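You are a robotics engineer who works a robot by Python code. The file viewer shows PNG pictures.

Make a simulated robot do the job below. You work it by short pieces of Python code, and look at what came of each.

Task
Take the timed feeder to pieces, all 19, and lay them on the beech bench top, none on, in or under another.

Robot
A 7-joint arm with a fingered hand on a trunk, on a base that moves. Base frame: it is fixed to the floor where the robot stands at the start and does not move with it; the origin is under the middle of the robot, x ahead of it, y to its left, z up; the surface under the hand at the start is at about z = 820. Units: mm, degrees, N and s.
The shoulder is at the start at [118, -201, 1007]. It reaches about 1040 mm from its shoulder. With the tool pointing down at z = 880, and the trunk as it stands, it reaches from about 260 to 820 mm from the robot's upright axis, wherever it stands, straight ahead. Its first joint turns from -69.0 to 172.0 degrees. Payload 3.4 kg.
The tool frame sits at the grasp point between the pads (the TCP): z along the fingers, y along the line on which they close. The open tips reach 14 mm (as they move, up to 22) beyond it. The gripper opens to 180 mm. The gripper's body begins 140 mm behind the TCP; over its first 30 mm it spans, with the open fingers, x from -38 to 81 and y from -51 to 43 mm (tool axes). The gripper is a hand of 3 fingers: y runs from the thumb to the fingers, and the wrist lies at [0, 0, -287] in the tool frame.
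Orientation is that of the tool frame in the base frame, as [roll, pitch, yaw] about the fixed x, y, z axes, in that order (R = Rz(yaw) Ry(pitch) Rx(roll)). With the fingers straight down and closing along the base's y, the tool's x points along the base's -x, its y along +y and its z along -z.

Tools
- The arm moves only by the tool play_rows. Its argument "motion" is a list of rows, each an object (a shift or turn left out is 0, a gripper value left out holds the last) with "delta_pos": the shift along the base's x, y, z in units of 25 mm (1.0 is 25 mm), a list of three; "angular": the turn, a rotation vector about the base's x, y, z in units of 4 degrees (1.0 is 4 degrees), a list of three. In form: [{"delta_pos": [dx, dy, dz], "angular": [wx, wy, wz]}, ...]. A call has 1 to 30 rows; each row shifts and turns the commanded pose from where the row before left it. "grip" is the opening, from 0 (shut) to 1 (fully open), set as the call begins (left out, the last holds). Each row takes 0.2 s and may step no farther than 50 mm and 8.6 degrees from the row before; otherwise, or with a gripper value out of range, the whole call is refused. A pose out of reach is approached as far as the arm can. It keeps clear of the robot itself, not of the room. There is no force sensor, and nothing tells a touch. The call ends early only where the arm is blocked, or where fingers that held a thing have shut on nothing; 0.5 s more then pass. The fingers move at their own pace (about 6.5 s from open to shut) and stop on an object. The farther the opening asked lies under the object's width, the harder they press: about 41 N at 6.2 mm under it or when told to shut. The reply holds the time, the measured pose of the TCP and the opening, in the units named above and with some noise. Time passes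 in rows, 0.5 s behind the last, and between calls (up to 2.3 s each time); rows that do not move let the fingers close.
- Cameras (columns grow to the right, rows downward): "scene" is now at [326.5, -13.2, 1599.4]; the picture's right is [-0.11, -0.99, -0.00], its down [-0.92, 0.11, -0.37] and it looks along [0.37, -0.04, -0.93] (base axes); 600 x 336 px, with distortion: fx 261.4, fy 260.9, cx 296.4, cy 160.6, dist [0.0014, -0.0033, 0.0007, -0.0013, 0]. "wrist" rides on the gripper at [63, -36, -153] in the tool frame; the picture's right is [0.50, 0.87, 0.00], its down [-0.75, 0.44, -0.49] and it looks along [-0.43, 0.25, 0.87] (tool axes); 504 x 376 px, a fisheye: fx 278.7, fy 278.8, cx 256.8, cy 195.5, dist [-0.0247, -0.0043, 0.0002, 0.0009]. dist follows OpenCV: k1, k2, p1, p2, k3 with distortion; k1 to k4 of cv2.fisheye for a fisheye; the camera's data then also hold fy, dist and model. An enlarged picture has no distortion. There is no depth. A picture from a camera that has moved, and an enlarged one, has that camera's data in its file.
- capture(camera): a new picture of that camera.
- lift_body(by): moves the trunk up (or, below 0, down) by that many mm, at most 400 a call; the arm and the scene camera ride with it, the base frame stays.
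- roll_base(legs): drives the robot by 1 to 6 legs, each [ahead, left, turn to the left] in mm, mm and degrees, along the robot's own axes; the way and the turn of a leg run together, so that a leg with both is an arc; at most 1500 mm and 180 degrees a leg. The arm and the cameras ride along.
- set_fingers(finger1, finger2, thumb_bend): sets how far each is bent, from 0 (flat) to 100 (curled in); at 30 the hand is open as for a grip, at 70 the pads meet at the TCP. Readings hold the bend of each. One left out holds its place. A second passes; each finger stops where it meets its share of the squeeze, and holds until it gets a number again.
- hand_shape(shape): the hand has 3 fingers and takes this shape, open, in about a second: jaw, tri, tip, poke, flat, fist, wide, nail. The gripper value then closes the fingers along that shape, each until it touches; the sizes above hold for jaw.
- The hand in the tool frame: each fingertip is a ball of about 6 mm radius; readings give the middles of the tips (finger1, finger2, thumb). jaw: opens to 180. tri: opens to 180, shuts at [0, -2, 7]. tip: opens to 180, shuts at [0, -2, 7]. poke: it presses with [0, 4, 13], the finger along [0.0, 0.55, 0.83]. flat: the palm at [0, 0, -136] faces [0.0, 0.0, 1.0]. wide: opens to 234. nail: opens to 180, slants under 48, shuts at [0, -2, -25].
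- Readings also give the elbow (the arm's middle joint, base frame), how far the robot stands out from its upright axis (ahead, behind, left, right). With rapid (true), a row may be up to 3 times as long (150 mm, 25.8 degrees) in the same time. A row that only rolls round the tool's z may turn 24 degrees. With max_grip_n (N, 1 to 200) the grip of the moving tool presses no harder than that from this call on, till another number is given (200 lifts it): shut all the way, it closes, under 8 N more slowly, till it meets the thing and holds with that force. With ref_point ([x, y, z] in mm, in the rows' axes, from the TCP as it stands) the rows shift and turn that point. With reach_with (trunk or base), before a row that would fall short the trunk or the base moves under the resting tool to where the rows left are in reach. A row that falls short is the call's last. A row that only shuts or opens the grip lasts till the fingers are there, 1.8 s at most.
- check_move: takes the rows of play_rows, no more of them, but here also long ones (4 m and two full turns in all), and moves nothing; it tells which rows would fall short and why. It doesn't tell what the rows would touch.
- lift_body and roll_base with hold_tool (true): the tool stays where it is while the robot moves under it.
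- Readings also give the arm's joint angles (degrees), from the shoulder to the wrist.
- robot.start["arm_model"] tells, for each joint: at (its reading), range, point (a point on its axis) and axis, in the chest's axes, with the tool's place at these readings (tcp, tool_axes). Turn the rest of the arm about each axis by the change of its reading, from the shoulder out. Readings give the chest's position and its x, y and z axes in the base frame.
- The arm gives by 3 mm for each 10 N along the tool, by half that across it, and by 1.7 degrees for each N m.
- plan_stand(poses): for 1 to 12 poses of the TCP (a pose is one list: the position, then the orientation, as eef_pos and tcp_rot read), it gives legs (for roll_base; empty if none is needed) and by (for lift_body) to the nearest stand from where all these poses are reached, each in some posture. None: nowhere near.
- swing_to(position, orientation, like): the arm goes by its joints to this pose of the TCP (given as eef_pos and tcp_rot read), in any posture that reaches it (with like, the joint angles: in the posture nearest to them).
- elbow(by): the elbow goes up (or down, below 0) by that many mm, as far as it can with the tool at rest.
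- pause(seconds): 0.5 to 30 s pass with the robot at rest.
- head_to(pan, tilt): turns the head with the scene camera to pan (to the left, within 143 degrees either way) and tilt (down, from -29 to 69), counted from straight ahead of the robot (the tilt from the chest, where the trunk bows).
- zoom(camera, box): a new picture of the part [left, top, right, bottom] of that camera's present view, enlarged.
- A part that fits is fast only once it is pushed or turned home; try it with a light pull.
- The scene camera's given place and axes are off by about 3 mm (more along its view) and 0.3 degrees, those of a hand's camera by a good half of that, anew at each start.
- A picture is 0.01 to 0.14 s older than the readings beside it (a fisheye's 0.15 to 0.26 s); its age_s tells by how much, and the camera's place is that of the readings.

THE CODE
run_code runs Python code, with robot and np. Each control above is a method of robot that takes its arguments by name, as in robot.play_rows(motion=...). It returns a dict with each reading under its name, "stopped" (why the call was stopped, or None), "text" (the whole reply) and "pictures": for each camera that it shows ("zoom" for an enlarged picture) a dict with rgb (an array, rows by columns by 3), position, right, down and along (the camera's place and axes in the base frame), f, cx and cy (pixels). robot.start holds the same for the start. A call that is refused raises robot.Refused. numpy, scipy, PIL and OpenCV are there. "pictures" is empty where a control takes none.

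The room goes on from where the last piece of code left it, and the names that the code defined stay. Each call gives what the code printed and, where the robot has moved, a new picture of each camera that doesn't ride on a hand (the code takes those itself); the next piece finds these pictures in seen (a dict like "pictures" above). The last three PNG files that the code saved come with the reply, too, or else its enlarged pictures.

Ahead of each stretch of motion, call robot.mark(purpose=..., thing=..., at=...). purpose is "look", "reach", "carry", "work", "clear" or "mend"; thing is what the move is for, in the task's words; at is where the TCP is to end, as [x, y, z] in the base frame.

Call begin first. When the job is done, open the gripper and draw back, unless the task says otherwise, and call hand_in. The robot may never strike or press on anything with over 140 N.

Request:
begin()

```text
The code runs in /workdir/runs/start0.
time_s: 0.0
eef_pos: [486.8, -184.5, 1124.2]
tcp_rot: [179.9, -0.1, 179.9]
grip_width: 180.1
shape: jaw
bend: [30.0, 30.0, 30.0]
fingertips: [[82.2, 47.9, 7.7], [-82.1, 47.0, 7.9], [-0.3, -95.9, 6.9]]
joint angles: [163.0, 42.9, -103.6, 87.1, -51.3, 115.2, 138.2]
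elbow: [303.3, -441.1, 1247.5]
trunk travel left (down, up): [-119.0, 424.0]
robot x, y, heading: [-0.6, 3.3, 0.1]
stands out: [593.0, 255.0, 238.0, 525.0]
chest position: [103.3, -4.8, 1011.2]
chest axes: [[0.9429, 0.0014, -0.333], [0.0, 1.0, 0.0043], [0.333, -0.004, 0.9429]]
head pan, tilt: [-6.4, 67.9]
at 0 s; pictures: scene
```

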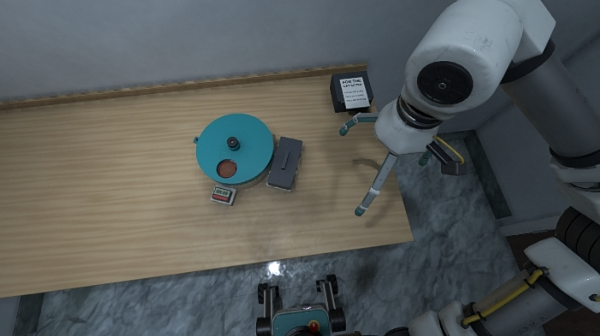

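```python
print(robot.start.keys())
for k,v in robot.start.items():
    if k not in('pictures',): print(k, v)
print({k:v for k,v in robot.start['pictures']['scene'].items() if k!='rgb'})
from PIL import Image
def sv(p,name,scale=1):
    im=Image.fromarray(p['rgb'])
    if scale!=1: im=im.resize((int(im.width*scale),int(im.height*scale)),Image.LANCZOS)
    im.save(name)
z1=robot.zoom(camera='scene',box=[180,100,320,215])
z2=robot.zoom(camera='scene',box=[320,60,385,120])
print(z1['text'])
print({k:v for k,v in z1['pictures']['zoom'].items() if k!='rgb'}, z1['pictures']['zoom']['rgb'].shape)
w=robot.capture(camera='wrist')
sv(z1['pictures']['zoom'],'z1.png');sv(z2['pictures']['zoom'],'z2.png');sv(w['pictures']['wrist'],'w.png',2)
```

```text
dict_keys(['stopped', 'text', 'time_s', 'eef_pos', 'tcp_rot', 'grip_width', 'shape', 'bend', 'fingertips', 'joint angles', 'elbow', 'trunk travel left (down, up)', 'robot x, y, heading', 'stands out', 'chest position', 'chest axes', 'head pan, tilt', 'pictures', 'arm_model'])
stopped None
text time_s: 0.0
eef_pos: [486.8, -184.5, 1124.2]
tcp_rot: [179.9, -0.1, 179.9]
grip_width: 180.1
shape: jaw
bend: [30.0, 30.0, 30.0]
fingertips: [[82.2, 47.9, 7.7], [-82.1, 47.0, 7.9], [-0.3, -95.9, 6.9]]
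joint angles: [163.0, 42.9, -103.6, 87.1, -51.3, 115.2, 138.2]
elbow: [303.3, -441.1, 1247.5]
trunk travel left (down, up): [-119.0, 424.0]
robot x, y, heading: [-0.6, 3.3, 0.1]
stands out: [593.0, 255.0, 238.0, 525.0]
chest position: [103.3, -4.8, 1011.2]
chest axes: [[0.9429, 0.0014, -0.333], [0.0, 1.0, 0.0043], [0.333, -0.004, 0.9429]]
head pan, tilt: [-6.4, 67.9]
time_s 0.0
eef_pos [486.8, -184.5, 1124.2]
tcp_rot [179.9, -0.1, 179.9]
grip_width 180.1
shape jaw
bend [30.0, 30.0, 30.0]
fingertips [[82.2, 47.9, 7.7], [-82.1, 47.0, 7.9], [-0.3, -95.9, 6.9]]
joint angles [163.0, 42.9, -103.6, 87.1, -51.3, 115.2, 138.2]
elbow [303.3, -441.1, 1247.5]
trunk travel left (down, up) [-119.0, 424.0]
robot x, y, heading [-0.6, 3.3, 0.1]
stands out [593.0, 255.0, 238.0, 525.0]
chest position [103.3, -4.8, 1011.2]
chest axes [[0.9429, 0.0014, -0.333], [0.0, 1.0, 0.0043], [0.333, -0.004, 0.9429]]
head pan, tilt [-6.4, 67.9]
arm_model {'at': [162.96, 42.89, -103.56, 87.08, -51.3, 115.16, 138.22], 'range': [[-66.0, 170.0], [-23.0, 147.0], [-147.0, 147.0], [2.0, 144.0], [-164.0, 164.0], [-115.0, 115.0], [-172.0, 172.0]], 'point': [[15.2, -121.8, 0.0], [15.1, -196.7, 0.3], [39.4, -275.0, 81.6], [109.4, -434.7, 289.4], [164.0, -380.5, 379.0], [220.6, -172.4, 506.5], [239.1, -172.8, 454.7]], 'axis': [[-0.0014, -1.0, 0.004], [0.9574, -0.0025, -0.2886], [0.2105, -0.678, 0.7043], [-0.8845, 0.1748, 0.4326], [0.4266, 0.6785, 0.5981], [-0.7005, 0.6661, -0.256], [0.3364, -0.0081, -0.9417]], 'slides': [False, False, False, False, False, False, False], 'tcp': [317.2, -174.7, 236.0], 'tool_axes': [[-0.9417, -0.0001, -0.3364], [0.0026, 1.0, -0.0077], [0.3364, -0.0081, -0.9417]]}
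{'position': array([ 326.5,  -13.2, 1599.4]), 'right': array([-0.1119, -0.9937, -0.0037]), 'down': array([-0.9223,  0.1052, -0.3718]), 'along': array([ 0.3699, -0.0382, -0.9283]), 'f': 261.4, 'cx': 296.4, 'cy': 160.6, 'fy': 260.9, 'dist': array([ 0.0014, -0.0033,  0.0007, -0.0013,  0.    ]), 'model': 'radial', 'age_s': 0.109}
2.88 times; it has an f, cx and cy of its own
{'position': array([ 326.5,  -13.2, 1599.4]), 'right': array([-0.1119, -0.9937, -0.0037]), 'down': array([-0.9223,  0.1052, -0.3718]), 'along': array([ 0.3699, -0.0382, -0.9283]), 'f': 753.0, 'cx': 433.1, 'cy': 174.9, 'age_s': 0.109} (332, 600, 3)
at 0 s; pictures: z1.png, z2.png, w.png
```

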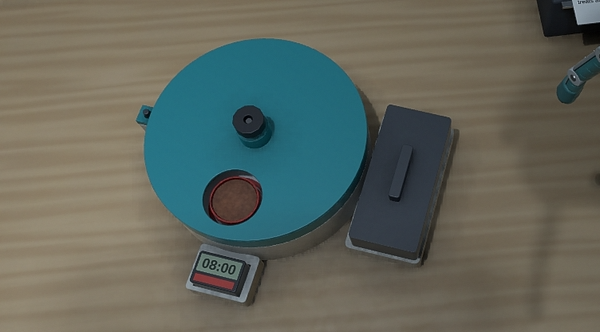

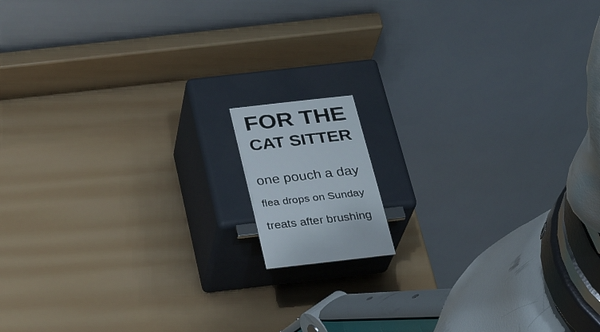

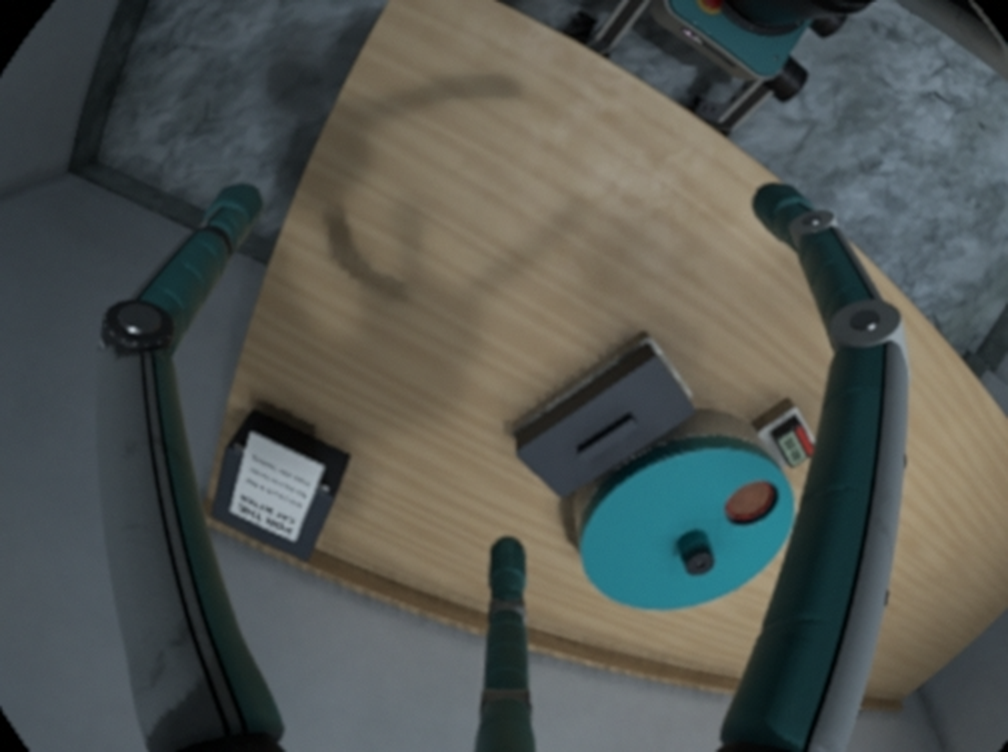

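```python
def Z(cam,box,name,scale=1.6):
    z=robot.zoom(camera=cam,box=box)
    p=z['pictures']['zoom']; sv(p,name,scale); print(name,z['text'],p['rgb'].shape,p['f'],p['cx'],p['cy']); return p
a=Z('scene',[185,125,265,170],'a.png')
b=Z('scene',[190,155,290,211],'b.png')
c=Z('wrist',[245,155,425,310],'c.png',2)
```

```text
a.png 7.37 times; it has an f, cx and cy of its own (332, 600, 3) 1925.5 824.9 262.4
b.png 5.92 times; it has an f, cx and cy of its own (332, 600, 3) 1546.3 633.1 33.3
c.png 2.26 times; it has an f, cx and cy of its own (504, 504, 3) 629.0 28.1 143.2
at 0 s; pictures: a.png, b.png, c.png
```

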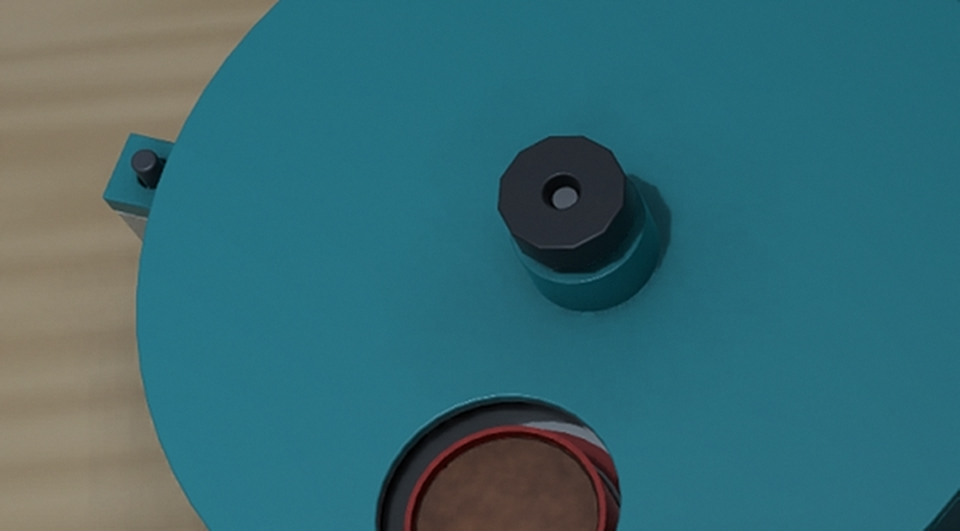

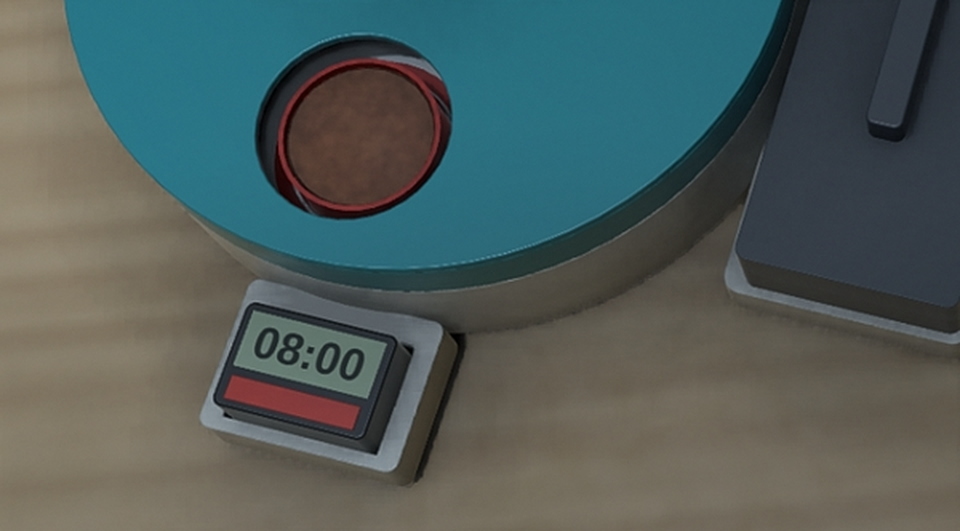

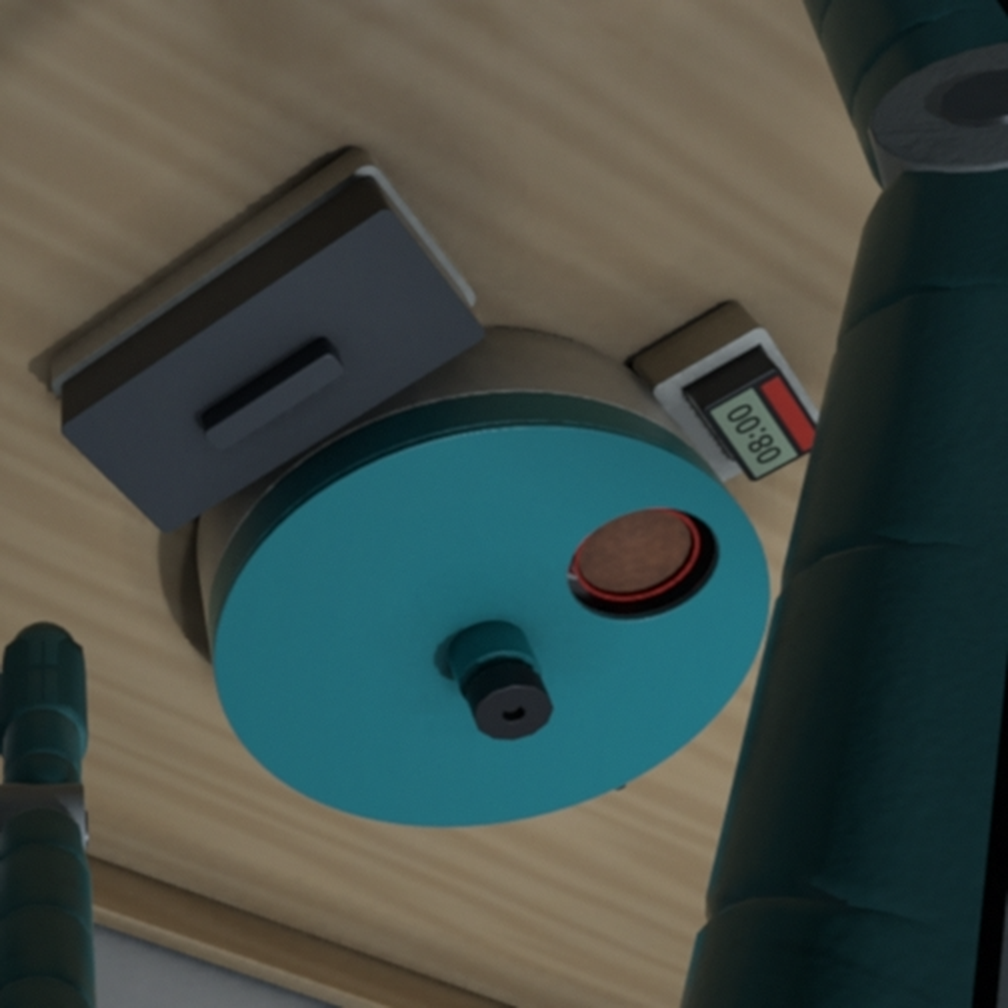

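```python
import cv2
from scipy.spatial.transform import Rotation as Rot
np.set_printoptions(precision=1,suppress=True)
def ray(p,u,v,s=1):
    u=(u+0.5)/s-0.5; v=(v+0.5)/s-0.5
    fx=p['f']; fy=p.get('fy',fx)
    if 'dist' in p:
        K=np.array([[fx,0,p['cx']],[0,fy,p['cy']],[0,0,1.]])
        pt=np.array([[[u,v]]],float)
        if p.get('model')=='radial': x,y=cv2.undistortPoints(pt,K,np.array(p['dist'],float))[0,0]
        else: x,y=cv2.fisheye.undistortPoints(pt,K,np.array(p['dist'],float)[:4])[0,0]
    else: x,y=(u-p['cx'])/fx,(v-p['cy'])/fy
    d=np.array(p['right'])*x+np.array(p['down'])*y+np.array(p['along'])
    return np.array(p['position'],float),d/np.linalg.norm(d)
def onz(p,u,v,z,s=1):
    o,d=ray(p,u,v,s); return o+d*(z-o[2])/d[2]
def tri(*rays):
    A=np.zeros((3,3));b=np.zeros(3)
    for o,d in rays:
        M=np.eye(3)-np.outer(d,d);A+=M;b+=M@o
    x=np.linalg.solve(A,b)
    return x,[round(float(np.linalg.norm(np.cross(x-o,d))),1) for o,d in rays]
def proj(p,X,s=1):
    X=np.atleast_2d(np.array(X,float))-np.array(p['position'])
    c=np.stack([X@p['right'],X@p['down'],X@p['along']],1)
    fx=p['f']; fy=p.get('fy',fx)
    if 'dist' in p:
        K=np.array([[fx,0,p['cx']],[0,fy,p['cy']],[0,0,1.]])
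        if p.get('model')=='radial': uv=cv2.projectPoints(c,np.zeros(3),np.zeros(3),K,np.array(p['dist'],float))[0][:,0]
        else: uv=cv2.fisheye.projectPoints(c[None],np.zeros(3),np.zeros(3),K,np.array(p['dist'],float)[:4])[0][0]
    else: uv=np.stack([c[:,0]/c[:,2]*fx+p['cx'],c[:,1]/c[:,2]*fy+p['cy']],1)
    return (uv+0.5)*s-0.5
s1=z1['pictures']['zoom']
print({k:v for k,v in c.items() if k!='rgb'})
print('knob top',tri(ray(a,561,192,1.6),ray(c,513,712,2)))
print('timer corners',tri(ray(b,359,440,1.6),ray(c,777,373,2)),tri(ray(b,398,338,1.6),ray(c,703,411,2)),tri(ray(b,247,301,1.6),ray(c,754,481,2)))
print('cover top', tri(ray(s1,416,252),ray(c,387,209,2)),tri(ray(s1,451,117),ray(c,62,429,2)),tri(ray(s1,387,104),ray(c,165,531,2)),tri(ray(s1,349,237),ray(c,485,334,2)))
print('rib', tri(ray(s1,395,198),ray(c,337,362,2)),tri(ray(s1,408,146),ray(c,210,439,2)))
print('cup',tri(ray(b,360,135,1.6),ray(c,637,553,2)))
print('hole',tri(ray(b,354,126,1.6),ray(c,643,562,2)))
print('timer socket',tri(ray(b,393,472,1.6),ray(c,762,327,2)),tri(ray(b,410,487,1.6),ray(c,732,301,2)))
s0=robot.start['pictures']['scene']
for uv in [(413,241),(0,297),(366,72),(0,110),(200,268)]: print(uv,onz(s0,*uv,820))
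w0=w['pictures']['wrist']
```

```text
{'position': array([ 424.5, -220.9, 1277.5]), 'right': array([-0.5,  0.9,  0. ]), 'down': array([0.8, 0.4, 0.5]), 'along': array([ 0.4,  0.2, -0.9]), 'f': 629.0, 'cx': 28.1, 'cy': 143.2, 'age_s': 0.178}
knob top (array([676.5, 136.5, 922.3]), [0.4, 0.4])
timer corners (array([519.9, 168.7, 855.8]), [0.6, 0.6]) (array([549.3, 156. , 856.5]), [0.5, 0.5]) (array([566.7, 203.2, 854. ]), [1.2, 1.2])
cover top (array([537.1, -16.9, 867.1]), [0.1, 0.1]) (array([682.1, -69.8, 866.4]), [1.2, 1.2]) (array([709.4,  -2.5, 860.5]), [0.6, 0.6]) (array([561.2,  49.2, 865.5]), [0.2, 0.2])
rib (array([592.5,  -1.6, 881.6]), [0.7, 0.7]) (array([650. , -20.4, 876.1]), [0.2, 0.2])
cup (array([607.8, 160.6, 882. ]), [0.5, 0.5])
hole (array([608.3, 161.1, 887.3]), [1.0, 1.0])
timer socket (array([511.6, 162.3, 839.4]), [0.6, 0.6]) (array([512.7, 162.6, 815.2]), [0.1, 0.1])
(413, 241) [ 353.1 -348.7  820. ]
(0, 297) [336.7 784.  820. ]
(366, 72) [ 961.1 -342.4  820. ]
(0, 110) [945.9 964.  820. ]
(200, 268) [349.8 254.2 820. ]
at 0 s; pictures: none, as the robot has not moved
```

```python
def topview(p,z,xr,yr,res=1.0,name='t.png',grid=20,marks=()):
    # picture up = +x, picture left = +y
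    xs=np.arange(xr[1],xr[0],-res); ys=np.arange(yr[1],yr[0],-res)
    X,Y=np.meshgrid(xs,ys,indexing='ij')
    P=np.stack([X.ravel(),Y.ravel(),np.full(X.size,z)],1)
    uv=proj(p,P).astype(np.float32).reshape(X.shape+(2,))
    im=cv2.remap(p['rgb'],uv[...,0],uv[...,1],cv2.INTER_CUBIC)
    ov=im.copy()
    if grid:
        for x in np.arange(np.ceil(xr[0]/grid)*grid,xr[1],grid):
            r=int(round((xr[1]-x)/res)); cv2.line(ov,(0,r),(im.shape[1],r),(255,255,0),1)
        for y in np.arange(np.ceil(yr[0]/grid)*grid,yr[1],grid):
            cc=int(round((yr[1]-y)/res)); cv2.line(ov,(cc,0),(cc,im.shape[0]),(255,255,0),1)
        im=cv2.addWeighted(im,0.8,ov,0.2,0)
        for x in np.arange(np.ceil(xr[0]/grid)*grid,xr[1],grid):
            r=int(round((xr[1]-x)/res)); cv2.putText(im,str(int(x)),(0,r-2),0,0.4,(255,255,0),1)
        for y in np.arange(np.ceil(yr[0]/grid)*grid,yr[1],grid):
            cc=int(round((yr[1]-y)/res)); cv2.putText(im,str(int(y)),(cc+2,10),0,0.4,(255,255,0),1)
    for m in marks:
        cv2.circle(im,(int(round((yr[1]-m[1])/res)),int(round((xr[1]-m[0])/res))),max(1,int(round(m[2]/res))),(255,0,255),1)
    if name: Image.fromarray(im).save(name)
    return im
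def fitcirc(P):
    P=np.array(P)[:,:2]; A=np.c_[2*P,np.ones(len(P))]; s=np.linalg.lstsq(A,(P**2).sum(1),rcond=None)[0]
    r=np.sqrt(s[2]+s[0]**2+s[1]**2); return s[:2],round(float(r),1),np.linalg.norm(P-s[:2],axis=1)-r
topview(s1,887,(480,830),(-100,300),0.4,'t.png')
topview(s0,818,(250,1050),(-450,950),1.25,'t2.png',100)
d=Z('scene',[180,125,220,155],'d.png')
print(onz(s0,268,287,50),onz(s0,330,278,50))
def rot(yaw): return Rot.from_euler('xyz',[180,0,yaw],degrees=True)
for P in [(676,136,910),(760,136,870),(700,220,870),(600,420,850),(480,400,850),(450,-250,830),(400,0,830),(400,250,830),(700,-220,830),(750,420,850),(676,136,1020)]:
    r=robot.plan_stand(poses=[list(P)+[180,0,180]]); print(P,r['text'])
```

```text
d.png 11.07 times; it has an f, cx and cy of its own (332, 600, 3) 2893.7 1365.4 394.4
[236.7 154.9  50. ] [ 242.8 -181.2   50. ]
(676, 136, 910) legs: [[75.0, 75.0, 0.0]]
by: 0.0
(760, 136, 870) legs: [[150.0, 75.0, 0.0]]
by: 0.0
(700, 220, 870) legs: [[75.0, 150.0, 0.0]]
by: 0.0
(600, 420, 850) legs: [[150.0, 150.0, 0.0]]
by: 0.0
(480, 400, 850) legs: [[0.0, 150.0, 0.0]]
by: 0.0
(450, -250, 830) legs: []
by: 0.0
(400, 0, 830) legs: []
by: 0.0
(400, 250, 830) legs: []
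by: 0.0
(700, -220, 830) legs: []
by: 0.0
(750, 420, 850) legs: [[150.0, 300.0, 0.0]]
by: 0.0
(676, 136, 1020) legs: [[150.0, 75.0, 0.0]]
by: 0.0
at 0 s; pictures: scene, t.png, t2.png, d.png
```

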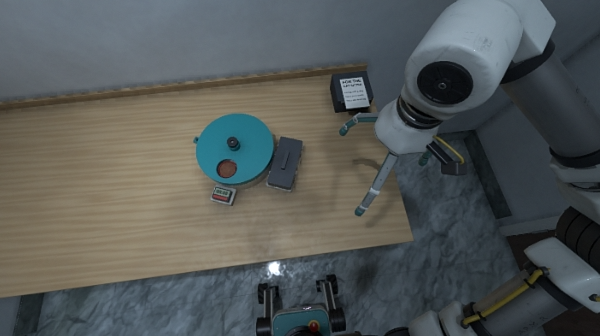

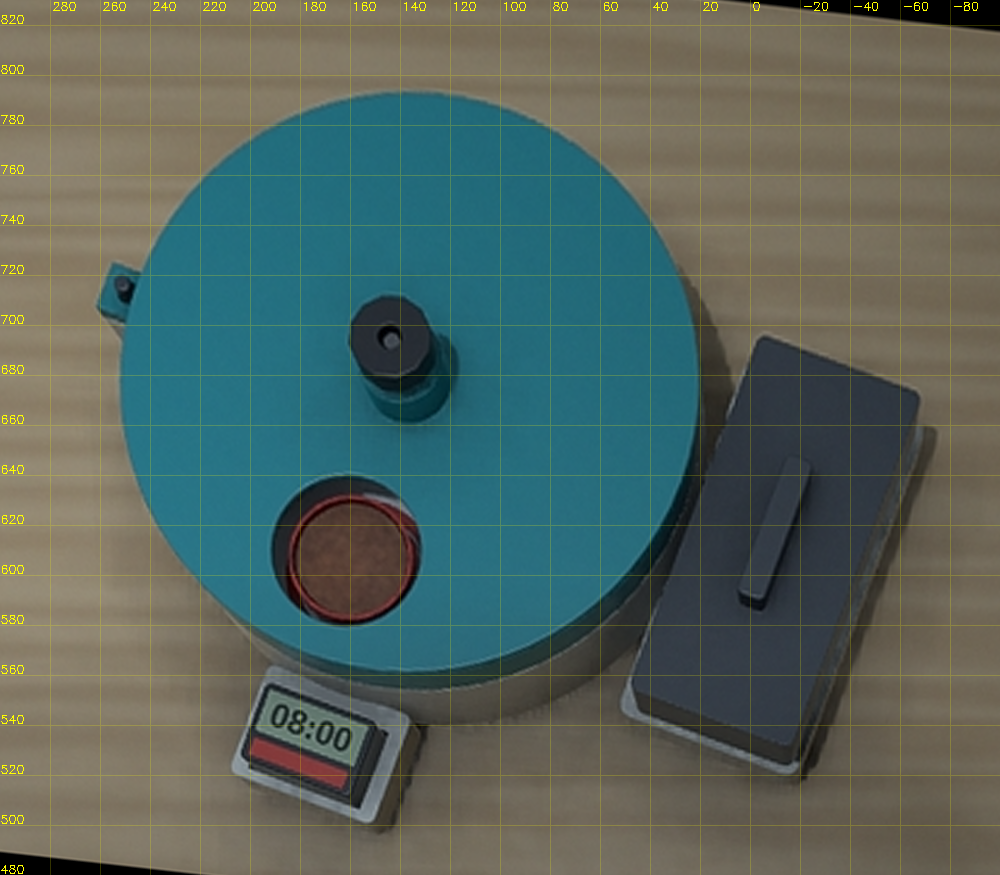

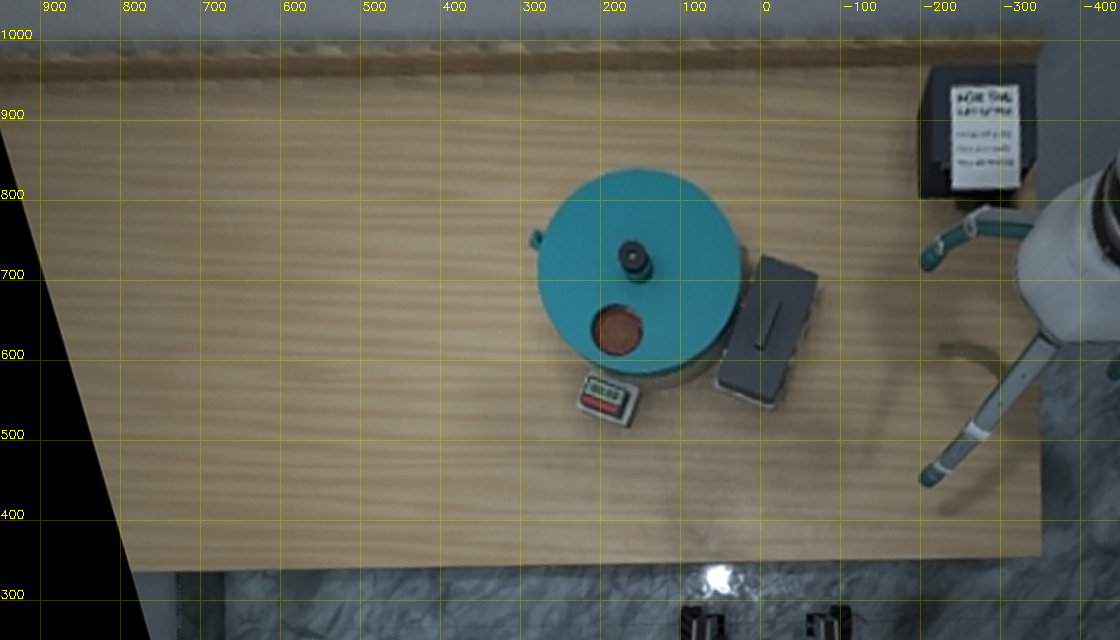

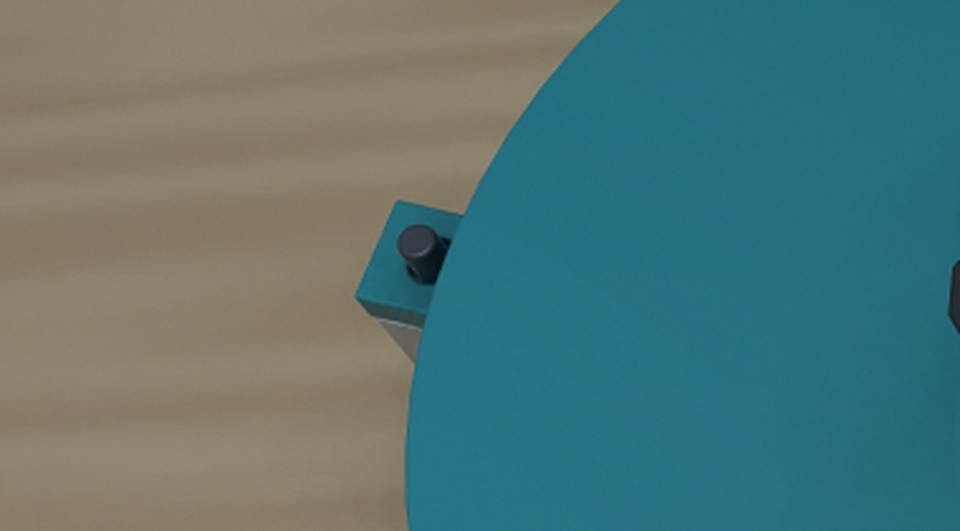

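```python
from scipy.optimize import least_squares
AM=robot.start['arm_model']
Q0=np.array(AM['at']);PT=np.array(AM['point']);AX=np.array(AM['axis']);RG=np.array(AM['range'])
AX=AX/np.linalg.norm(AX,axis=1)[:,None]
def fk(q,cp,cax,all=False):
    R=np.eye(3);t=np.zeros(3);pts=[]
    for i in range(7):
        pts.append(R@PT[i]+t)
        Ri=Rot.from_rotvec(AX[i]*np.radians(q[i]-Q0[i])).as_matrix()
        t=t+R@(PT[i]-Ri@PT[i]);R=R@Ri
    C=np.array(cax).T
    p=C@(R@np.array(AM['tcp'])+t)+cp; Rt=C@R@np.array(AM['tool_axes']).T
    if all: return p,Rt,[C@x+cp for x in pts]
    return p,Rt
st=robot.start
p,Rt,pts=fk(st['joint angles'],np.array(st['chest position']),st['chest axes'],True);print(p,Rt,np.array(pts))
def ik(P,yaw,q0,cp,cax):
    Rd=rot(yaw).as_matrix(); mid=RG.mean(1);half=(RG[:,1]-RG[:,0])/2
    def f(q):
        p,R=fk(q,cp,cax)
        return np.r_[p-P,Rot.from_matrix(R@Rd.T).as_rotvec()*300,0.5*((q-mid)/half)**3]
    r=least_squares(f,np.clip(q0,RG[:,0]+.1,RG[:,1]-.1),bounds=(RG[:,0],RG[:,1]),max_nfev=60)
    return r.x,np.linalg.norm(r.fun[:6])
for base in [(70,230)]:
  cp=np.array(st['chest position'])+[base[0],base[1],0]
  for P in [(676,136,910),(676,136,1020),(760,136,870),(700,220,870),(600,420,850),(750,420,850),(450,450,850),(450,-250,830),(400,0,830),(400,0,950),(400,250,830),(700,-220,830),(850,0,830)]:
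    q,e=ik(np.array(P),180,Q0,cp,st['chest axes']); print(base,P,q,round(e,1),fk(q,cp,st['chest axes'],True)[2][3])
```

```text
[ 480.8 -180.3 1127.3] [[-1. -0.  0.]
 [-0.  1. -0.]
 [-0. -0. -1.]] [[ 117.6 -126.6 1005.6]
 [ 117.6 -201.5 1005.6]
 [ 167.6 -280.1 1073.9]
 [ 302.6 -440.6 1245.9]
 [ 384.  -386.6 1312.4]
 [ 479.8 -179.  1414.6]
 [ 480.  -179.2 1359.6]]
(70, 230) (676, 136, 910) [ 137.7   34.5 -103.4   88.   -66.9   94.2  141.6] 0.0 [ 485.4 -163.8 1158.8]
(70, 230) (676, 136, 1020) [ 147.    30.3 -104.1   77.3  -59.7  102.8  136.3] 0.0 [ 467.3 -138.7 1212.8]
(70, 230) (760, 136, 870) [ 130.9   28.3 -104.    71.8  -70.9   92.9  131.6] 0.0 [ 519.1 -126.3 1129.1]
(70, 230) (700, 220, 870) [ 133.4   22.8 -104.5   80.6  -67.3   89.3  144.8] 0.0 [ 525.4  -91.7 1149. ]
(70, 230) (600, 420, 850) [ 136.7   -1.7 -106.1   77.4  -59.1   81.2  162.7] 0.0 [ 532.    70.8 1175.1]
(70, 230) (750, 420, 850) [ 125.5  -10.2 -101.2   40.2  -69.    93.4  139.4] 0.0 [ 547.5  127.4 1104.6]
(70, 230) (450, 450, 850) [ 156.9   -9.1 -113.3   96.1  -39.8   63.3  172. ] 0.0 [ 449.7  118.3 1274.7]
(70, 230) (450, -250, 830) [ 89.6 106.8 -57.6 114.7 -79.1  99.9 100.5] 0.0 [ 113.2 -347.7 1050.4]
(70, 230) (400, 0, 830) [127.3  76.  -85.6 142.4 -69.7  99.7 158.3] 0.0 [ 305.  -337.1 1046.6]
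(70, 230) (400, 0, 950) [143.7  69.7 -83.6 131.6 -53.7 109.4 159. ] 0.0 [ 320.2 -321.4 1101.1]
(70, 230) (400, 250, 830) [ 167.4   15.3 -123.5  130.8  -45.6   52.1  172. ] 0.0 [ 402.1  -47.3 1317.7]
(70, 230) (700, -220, 830) [125.4  66.9 -96.1  76.7 -85.9 100.1  99.8] 0.0 [ 361.5 -313.  1052.7]
(70, 230) (850, 0, 830) [ 123.3   31.1 -101.8   49.9  -78.    94.4  108.1] 0.0 [ 524.7 -143.1 1083.4]
at 0 s; pictures: none, as the robot has not moved
```

```python
robot.mark(purpose='reach',thing='knob of the timed feeder',at=[557,45,1124])
r=robot.roll_base(legs=[[70,230,0]]);print(r['text'])
w1=robot.capture(camera='wrist')['pictures']['wrist'];sv(w1,'w.png',2)
```

```text
time_s: 2.4
eef_pos: [554.7, 47.8, 1123.9]
tcp_rot: [179.9, 0.0, 179.8]
grip_width: 180.1
shape: jaw
bend: [30.0, 30.0, 30.0]
fingertips: [[82.2, 47.9, 7.7], [-82.1, 47.0, 7.9], [-0.3, -95.9, 6.9]]
joint angles: [162.9, 42.9, -103.6, 87.0, -51.3, 115.2, 138.2]
elbow: [370.5, -205.2, 1246.5]
trunk travel left (down, up): [-119.0, 424.0]
robot x, y, heading: [66.4, 230.9, -0.1]
stands out: [593.0, 278.0, 259.0, 525.0]
chest position: [172.5, 231.3, 1011.8]
chest axes: [[0.9429, -0.0021, -0.333], [0.0037, 1.0, 0.0041], [0.333, -0.0051, 0.9429]]
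head pan, tilt: [-6.4, 67.9]
at 2 s; pictures: scene, w.png
```

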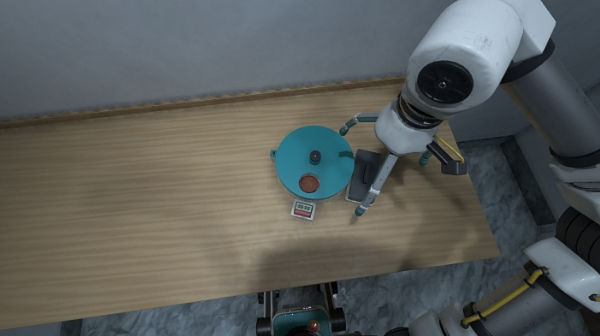

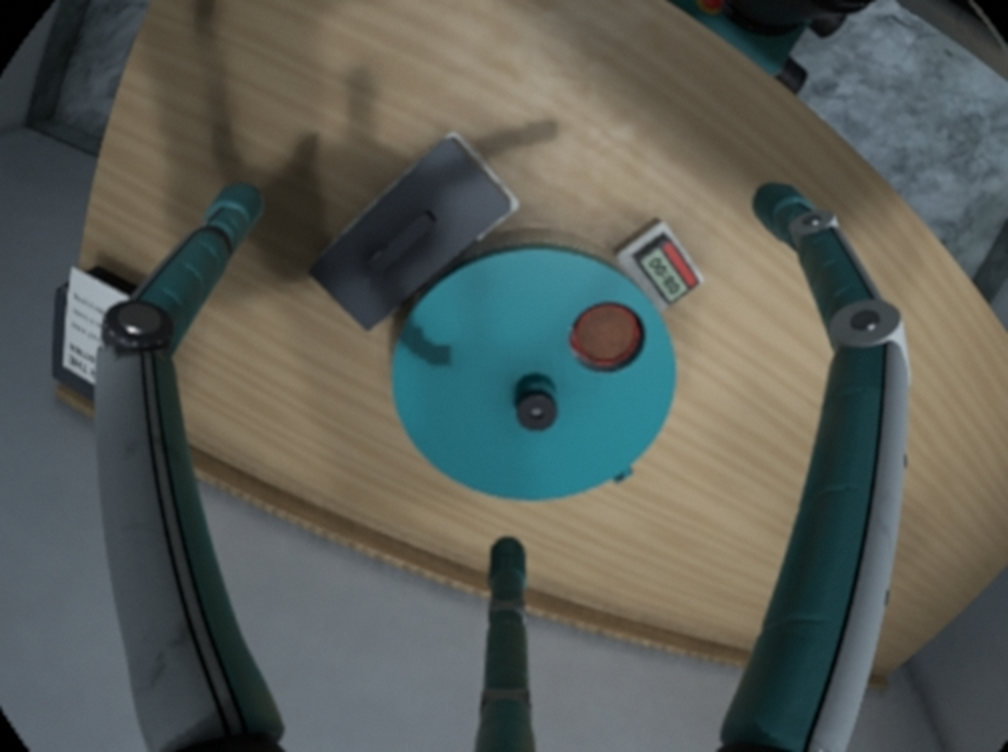

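```python
a2=Z('scene',[275,135,355,180],'a.png')
b2=Z('scene',[265,170,365,226],'b.png')
c2=Z('wrist',[200,100,360,260],'c.png',2)
```

```text
a.png 7.35 times; it has an f, cx and cy of its own (332, 600, 3) 1921.8 162.9 188.8
b.png 5.92 times; it has an f, cx and cy of its own (332, 600, 3) 1546.3 189.7 -55.9
c.png 2.89 times; it has an f, cx and cy of its own (504, 504, 3) 804.9 174.5 303.8
at 2 s; pictures: a.png, b.png, c.png
```

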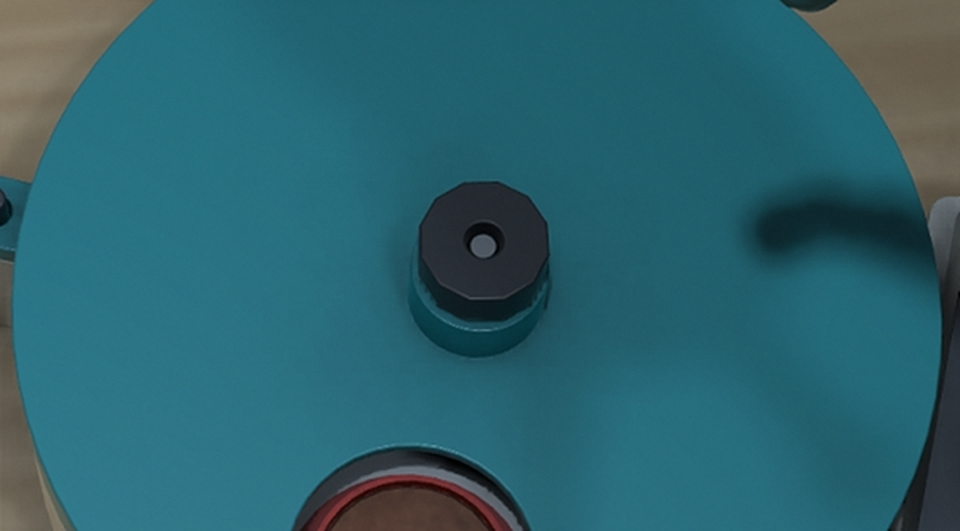

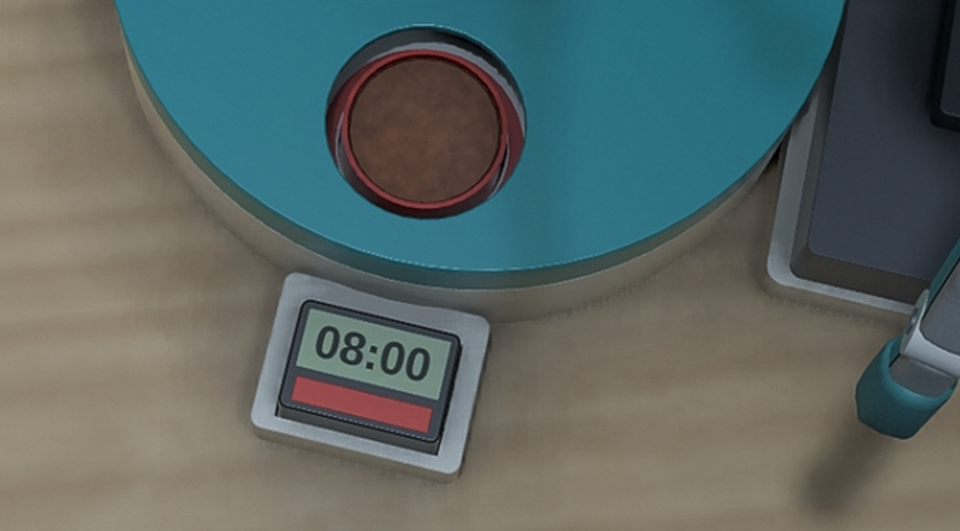

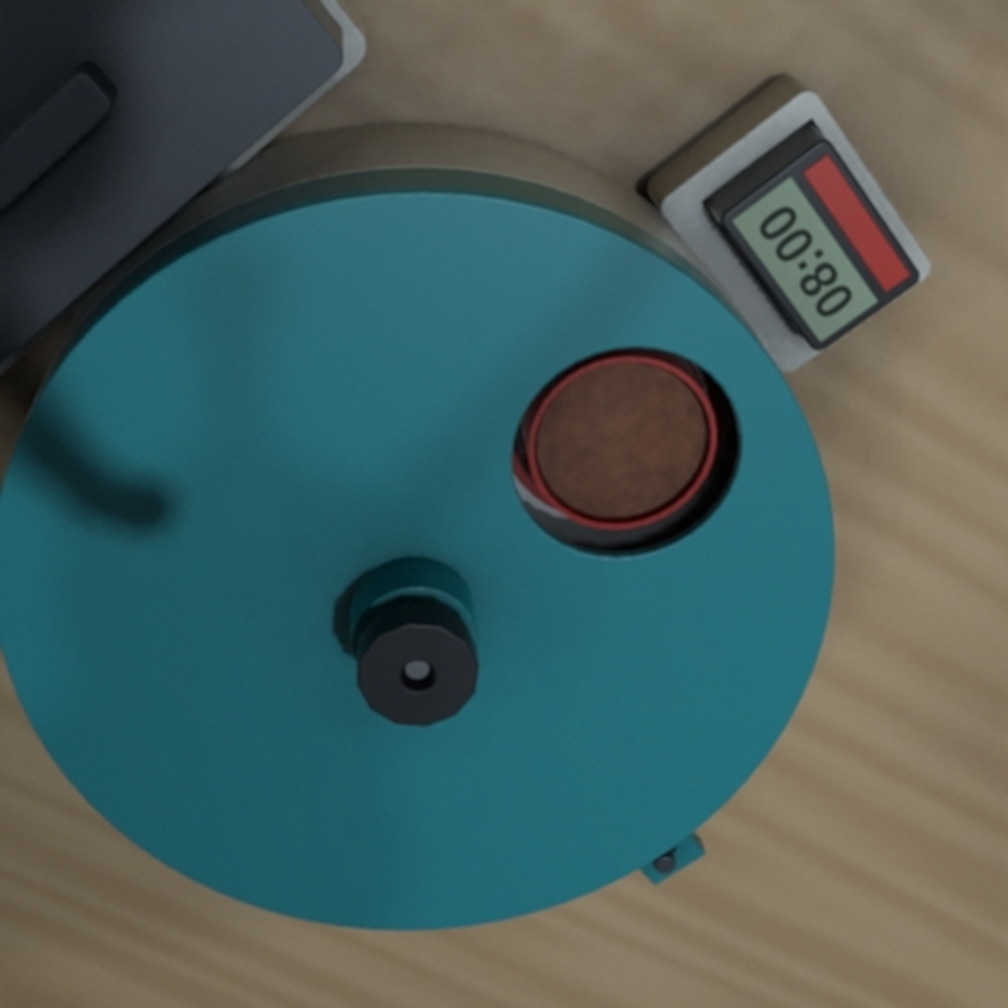

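```python
K=[ray(a,561,192,1.6),ray(c,513,712,2),ray(a2,484,240,1.6),ray(c2,418,674,2)]
print('knob',tri(*K),'\n scene',tri(K[0],K[2]),'wrist',tri(K[1],K[3]),'now',tri(K[2],K[3]))
# red bar corner of timer (front right), display back-left
T=[ray(b,354,431,1.6),ray(c,779,377,2),ray(b2,428,433,1.6),ray(c2,829,155,2)]
print('timer',tri(*T),'\n scene',tri(T[0],T[2]),'wrist',tri(T[1],T[3]),'now',tri(T[2],T[3]))
T=[ray(b,252,310,1.6),ray(c,756,474,2),ray(b2,310,307,1.6),ray(c2,819,341,2)]
print('timer2',tri(*T),'\n scene',tri(T[0],T[2]),'wrist',tri(T[1],T[3]),'now',tri(T[2],T[3]))
print('hole',tri(ray(b2,426,121,1.6),ray(c2,627,452,2)),'cup',tri(ray(b2,425,128,1.6),ray(c2,622,441,2)))
kz=tri(K[2],K[3])[0]
print(onz(a2,419,235,kz[2],1.6),onz(a2,550,246,kz[2],1.6),onz(a2,485,181,kz[2],1.6),onz(a2,484,299,kz[2],1.6))
for z in (885,890,895,900,905,910): print(z,onz(a2,482,320,z,1.6),onz(a2,480,330,z,1.6),onz(a2,478,357,z,1.6),onz(a2,411,275,z,1.6),'|',onz(c2,415,596,z,2),onz(c2,413,588,z,2),onz(c2,412,556,z,2))
```

```text
knob (array([676. , 137.1, 922.3]), [1.1, 0.5, 0.3, 1.8]) 
 scene (array([676.7, 136.6, 921.8]), [0.4, 0.4]) wrist (array([677.3, 139.3, 919.3]), [0.8, 0.8]) now (array([674.1, 137.3, 925.2]), [0.7, 0.7])
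timer (array([521.2, 171.1, 856.6]), [1.4, 0.6, 0.5, 2.0]) 
 scene (array([522.7, 171. , 852.6]), [0.4, 0.4]) wrist (array([520.9, 173.2, 853.9]), [1.1, 1.1]) now (array([520.3, 171.5, 859.9]), [0.8, 0.8])
timer2 (array([563.3, 202. , 854. ]), [1.5, 1.1, 0.8, 1.8]) 
 scene (array([564.4, 201.8, 854.2]), [0.4, 0.4]) wrist (array([562.9, 204.3, 850.7]), [0.6, 0.6]) now (array([562.3, 201.8, 857. ]), [1.0, 1.0])
hole (array([606.4, 161.9, 890.8]), [1.2, 1.2]) cup (array([606.5, 161.9, 883.2]), [1.1, 1.1])
[678.  152.4 925.2] [671.5 121.8 925.2] [690.1 134.8 925.2] [659.9 139.3 925.2]
885 [670.1 135.8 885. ] [667.5 136.7 885. ] [660.4 138.2 885. ] [684.2 151.8 885. ] | [672.4 137.6 885. ] [670.5 135.8 885. ] [662.  130.4 885. ]
890 [668.1 136.4 890. ] [665.6 137.3 890. ] [658.5 138.8 890. ] [682.2 152.2 890. ] | [670.1 136.  890. ] [668.2 134.3 890. ] [659.9 128.9 890. ]
895 [666.2 137.  895. ] [663.7 137.8 895. ] [656.7 139.3 895. ] [680.1 152.7 895. ] | [667.8 134.5 895. ] [666.  132.7 895. ] [657.7 127.4 895. ]
900 [664.3 137.6 900. ] [661.8 138.4 900. ] [654.9 139.9 900. ] [678.1 153.2 900. ] | [665.6 132.9 900. ] [663.7 131.1 900. ] [655.6 125.9 900. ]
905 [662.4 138.2 905. ] [659.9 139.  905. ] [653.  140.5 905. ] [676.1 153.7 905. ] | [663.3 131.3 905. ] [661.5 129.6 905. ] [653.4 124.4 905. ]
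910 [660.5 138.8 910. ] [658.  139.6 910. ] [651.2 141.1 910. ] [674.1 154.2 910. ] | [661.  129.7 910. ] [659.2 128.  910. ] [651.3 122.9 910. ]
at 2 s; pictures: none, as the robot has not moved
```

```python
last=r
cmd=np.array(list(r['eef_pos'])+[179.8])
def yawof(r,near):
    R=Rot.from_euler('xyz',r['tcp_rot'],degrees=True).as_matrix()
    y=np.degrees(np.arctan2(R[1,0],R[0,0])); return near+((y-near+180)%360-180)
def show(r):
    print('t',r['time_s'],'pos',r['eef_pos'],'rot',r['tcp_rot'],'| cmd',cmd,'| w',r['grip_width'],'bend',r['bend'],'tips',r['fingertips'],'q',r['joint angles'],'stopped',r['stopped'])
    known=('time_s','eef_pos','tcp_rot','grip_width','shape','bend','fingertips','joint angles','elbow','trunk','robot x','stands','chest','head')
    for l in r['text'].split('\n'):
        if not l.startswith(known): print('  >>',l)
def plan(pts,start,v=44,blend=35,acc=14,v0=None,v1=None,nmin=0,wmax=8.0):
    P=[np.array(start,float)]
    for p in pts:
        p=list(p); 
        if len(p)==3: p.append(P[-1][3])
        P.append(np.array(p,float))
    W=np.array([1,1,1,v/wmax])
    def L(d): return max(np.linalg.norm(d[:3]),abs(d[3])*W[3])
    D=[P[0]]
    for i in range(1,len(P)-1):
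        a_,b_=P[i-1]-P[i],P[i+1]-P[i]
        la,lb=L(a_),L(b_)
        if la<1e-6 or lb<1e-6: D.append(P[i]);continue
        bl=blend[i-1] if hasattr(blend,'__len__') else blend
        A=P[i]+a_*min(bl/la,0.5);B=P[i]+b_*min(bl/lb,0.5)
        for t in np.linspace(0,1,15): D.append((1-t)**2*A+2*t*(1-t)*P[i]+t*t*B)
    D.append(P[-1]);D=np.array(D)
    s=np.r_[0,np.cumsum([L(x) for x in np.diff(D,axis=0)])];S=s[-1]
    v0=acc if v0 is None else v0; v1=acc*0.6 if v1 is None else v1
    n=max(1,nmin)
    while True:
        k=np.arange(n); stp=np.minimum(np.minimum(v0+acc*k*min(1,v0/acc+0.15),v1+acc*(n-1-k)*min(1,v1/acc+0.15)),v)
        if stp.sum()>=S: break
        n+=1
    ss=np.r_[0,np.cumsum(stp)]/stp.sum()*S
    X=np.stack([np.interp(ss,s,D[:,j]) for j in range(4)],1)
    return X
def rowsof(X):
    return [{'delta_pos':[float(x) for x in d[:3]/25],'angular':[0,0,float(d[3]/4)]} for d in np.diff(X,axis=0)]
def play(X,w=None,n=None,quiet=False,**kw):
    global cmd,last
    rows=rowsof(X)
    if w is not None: kw['grip']=float(w/180)
    if n is not None: kw['max_grip_n']=n
    for i in range(0,len(rows),30):
        r=robot.play_rows(motion=rows[i:i+30],**kw); last=r
        cmd=X[min(i+30,len(rows))].copy()
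        if r['stopped']:
            show(r); cmd=np.r_[r['eef_pos'],yawof(r,cmd[3])]; raise RuntimeError('stopped: '+str(r['stopped']))
    if not quiet: show(r)
    return r
def go(pts,w=None,n=None,**kw): return play(plan(pts,cmd,**kw),w,n)
def chk(pts,start=None,**kw):
    X=plan(pts,cmd,**kw); 
    if len(X)>31: X=X[np.linspace(0,len(X)-1,31).astype(int)]
    print(len(X)-1,'rows:',robot.check_move(motion=rowsof(X))['text'])
def grip(w,n=None,k=1): return play(np.array([cmd]*(k+1)),w,n)
def wr(name='w.png'):
    p=robot.capture(camera='wrist')['pictures']['wrist'];sv(p,name,2);return p
chk([(675,137,1000,180),(675,137,965,180)])
robot.mark(purpose='reach',thing='knob of the timed feeder',at=[675,137,929])
r=go([(675,137,1010,175),(675,137,965,175)],w=50,nmin=18)
print(r['pictures'].keys())
w2=wr(); c3=Z('wrist',[195,120,315,240],'c.png',2); a3=Z('scene',[275,125,355,170],'a.png')
```

```text
9 rows: every row is in reach
fingertips at the last pose, as now bent (base frame): [[592.0, 187.0, 960.0], [758.0, 187.0, 960.0], [675.0, 43.0, 960.0]]
t 7.2 pos [674.8, 138.6, 965.7] rot [-179.8, -0.3, 175.0] | cmd [675. 137. 965. 175.] | w 49.7 bend [59.0, 59.0, 59.0] tips [[26.7, 16.0, 6.6], [-26.8, 15.9, 7.2], [-0.2, -32.5, 6.8]] q [146.5, 31.7, -108.9, 84.1, -59.5, 95.9, 143.2] stopped None
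  >> joints allow a turn about the tool's z of: [30.0, -320.0]
dict_keys([])
c.png 4.01 times; it has an f, cx and cy of its own (504, 504, 3) 1118.9 259.5 318.4
a.png 7.35 times; it has an f, cx and cy of its own (332, 600, 3) 1921.8 162.9 262.6
at 7 s; pictures: scene, w.png, c.png, a.png
```

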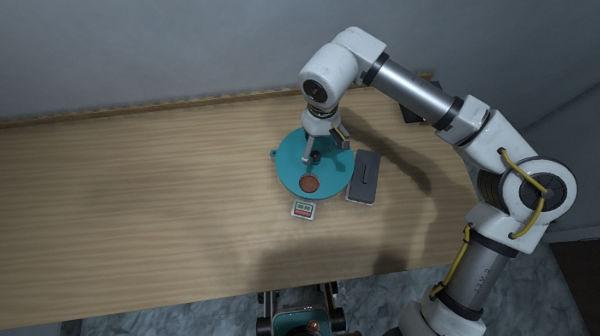

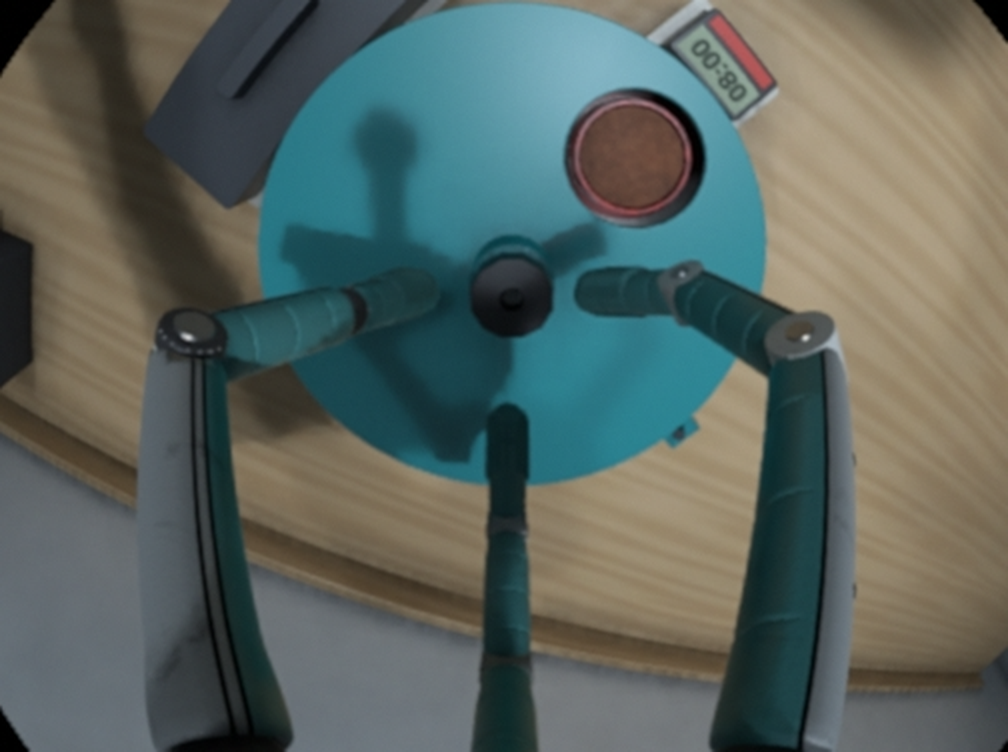

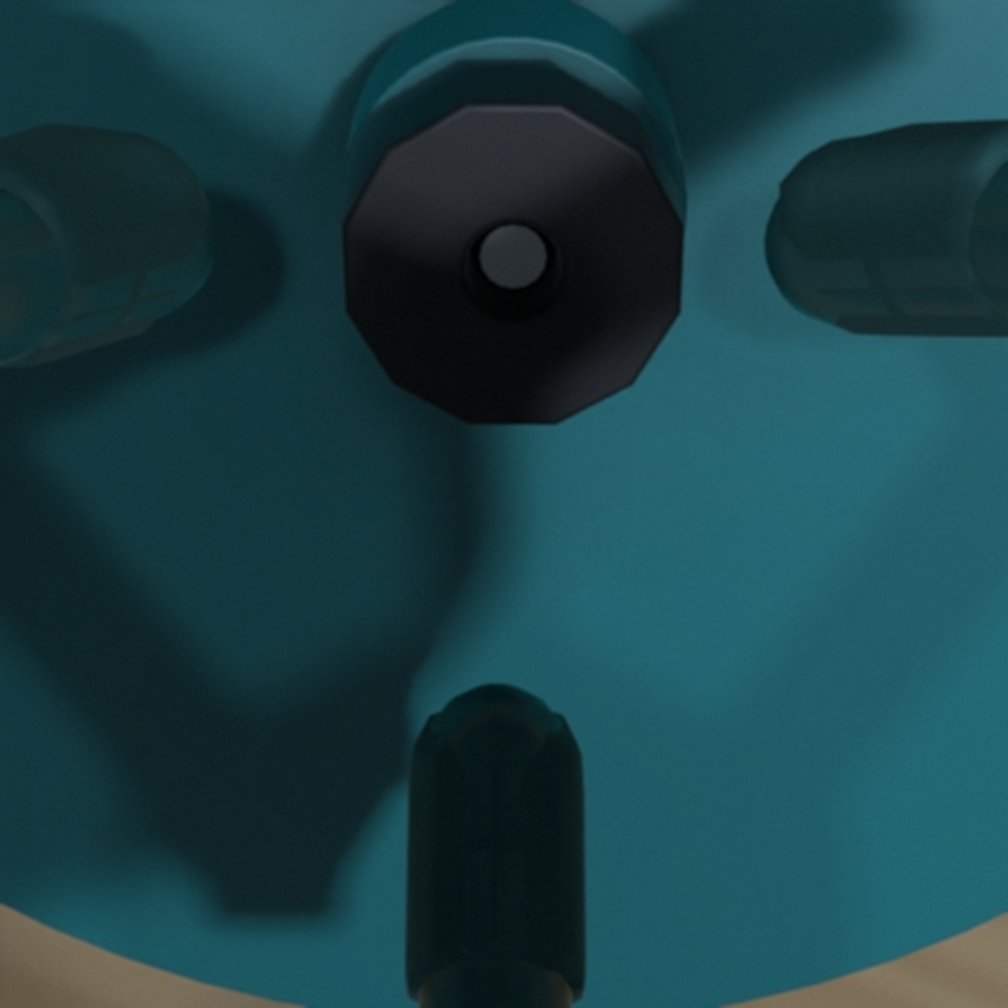

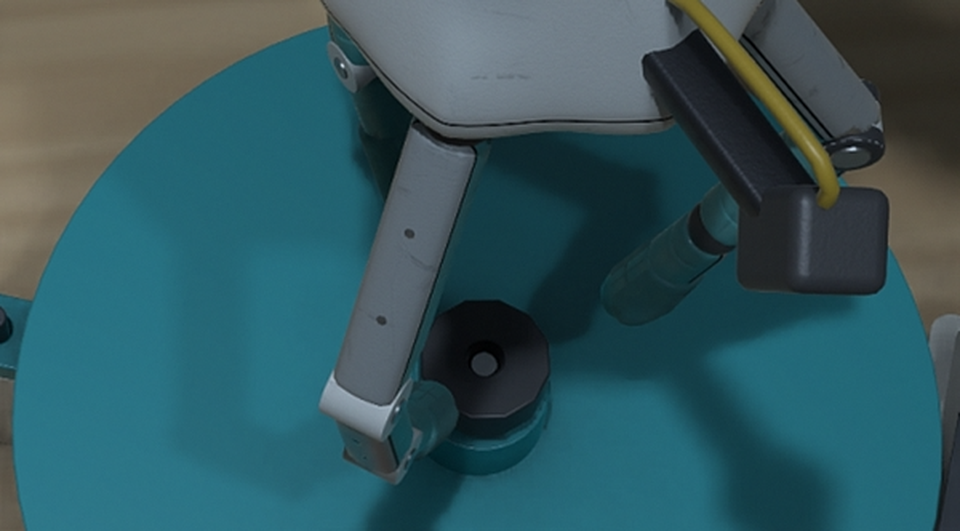

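```python
V=[(458,104),(566,105),(646,155),(684,229),(680,313),(634,383),(556,424),(470,422),(393,382),(346,310),(344,228),(383,154)]
for z in (919,922,925): 
    P=[onz(c3,*v,z,2) for v in V]; print(z,fitcirc(P)[:2], onz(a3,484,359,z,1.6), np.linalg.norm(onz(a2,419,235,z,1.6)-onz(a2,550,246,z,1.6)))
def tipsW(r):
    R=Rot.from_euler('xyz',r['tcp_rot'],degrees=True).as_matrix(); return np.array(r['fingertips'])@R.T+np.array(r['eef_pos'])
print(proj(c3,tipsW(last),2),proj(a3,tipsW(last),1.6))
print(c3['position'])
e=Z('scene',[320,145,410,210],'b.png')
```

```text
919 (array([677.4, 140.3]), 16.5) [677.2 136.4 919. ] 31.520447233693016
922 (array([676.4, 139.8]), 16.2) [675.9 136.7 922. ] 31.38146818945269
925 (array([675.5, 139.4]), 16.0) [674.7 137.1 925. ] 31.242489145212453
[[869.6 221.6]
 [512.3 739.9]
 [129.5 208. ]] [[422.8 411.5]
 [411.9 198.5]
 [629.6 296.5]]
[ 611.1  109.9 1120.9]
b.png 5.09 times; it has an f, cx and cy of its own (332, 600, 3) 1330.9 -49.9 79.7
at 7 s; pictures: b.png
```

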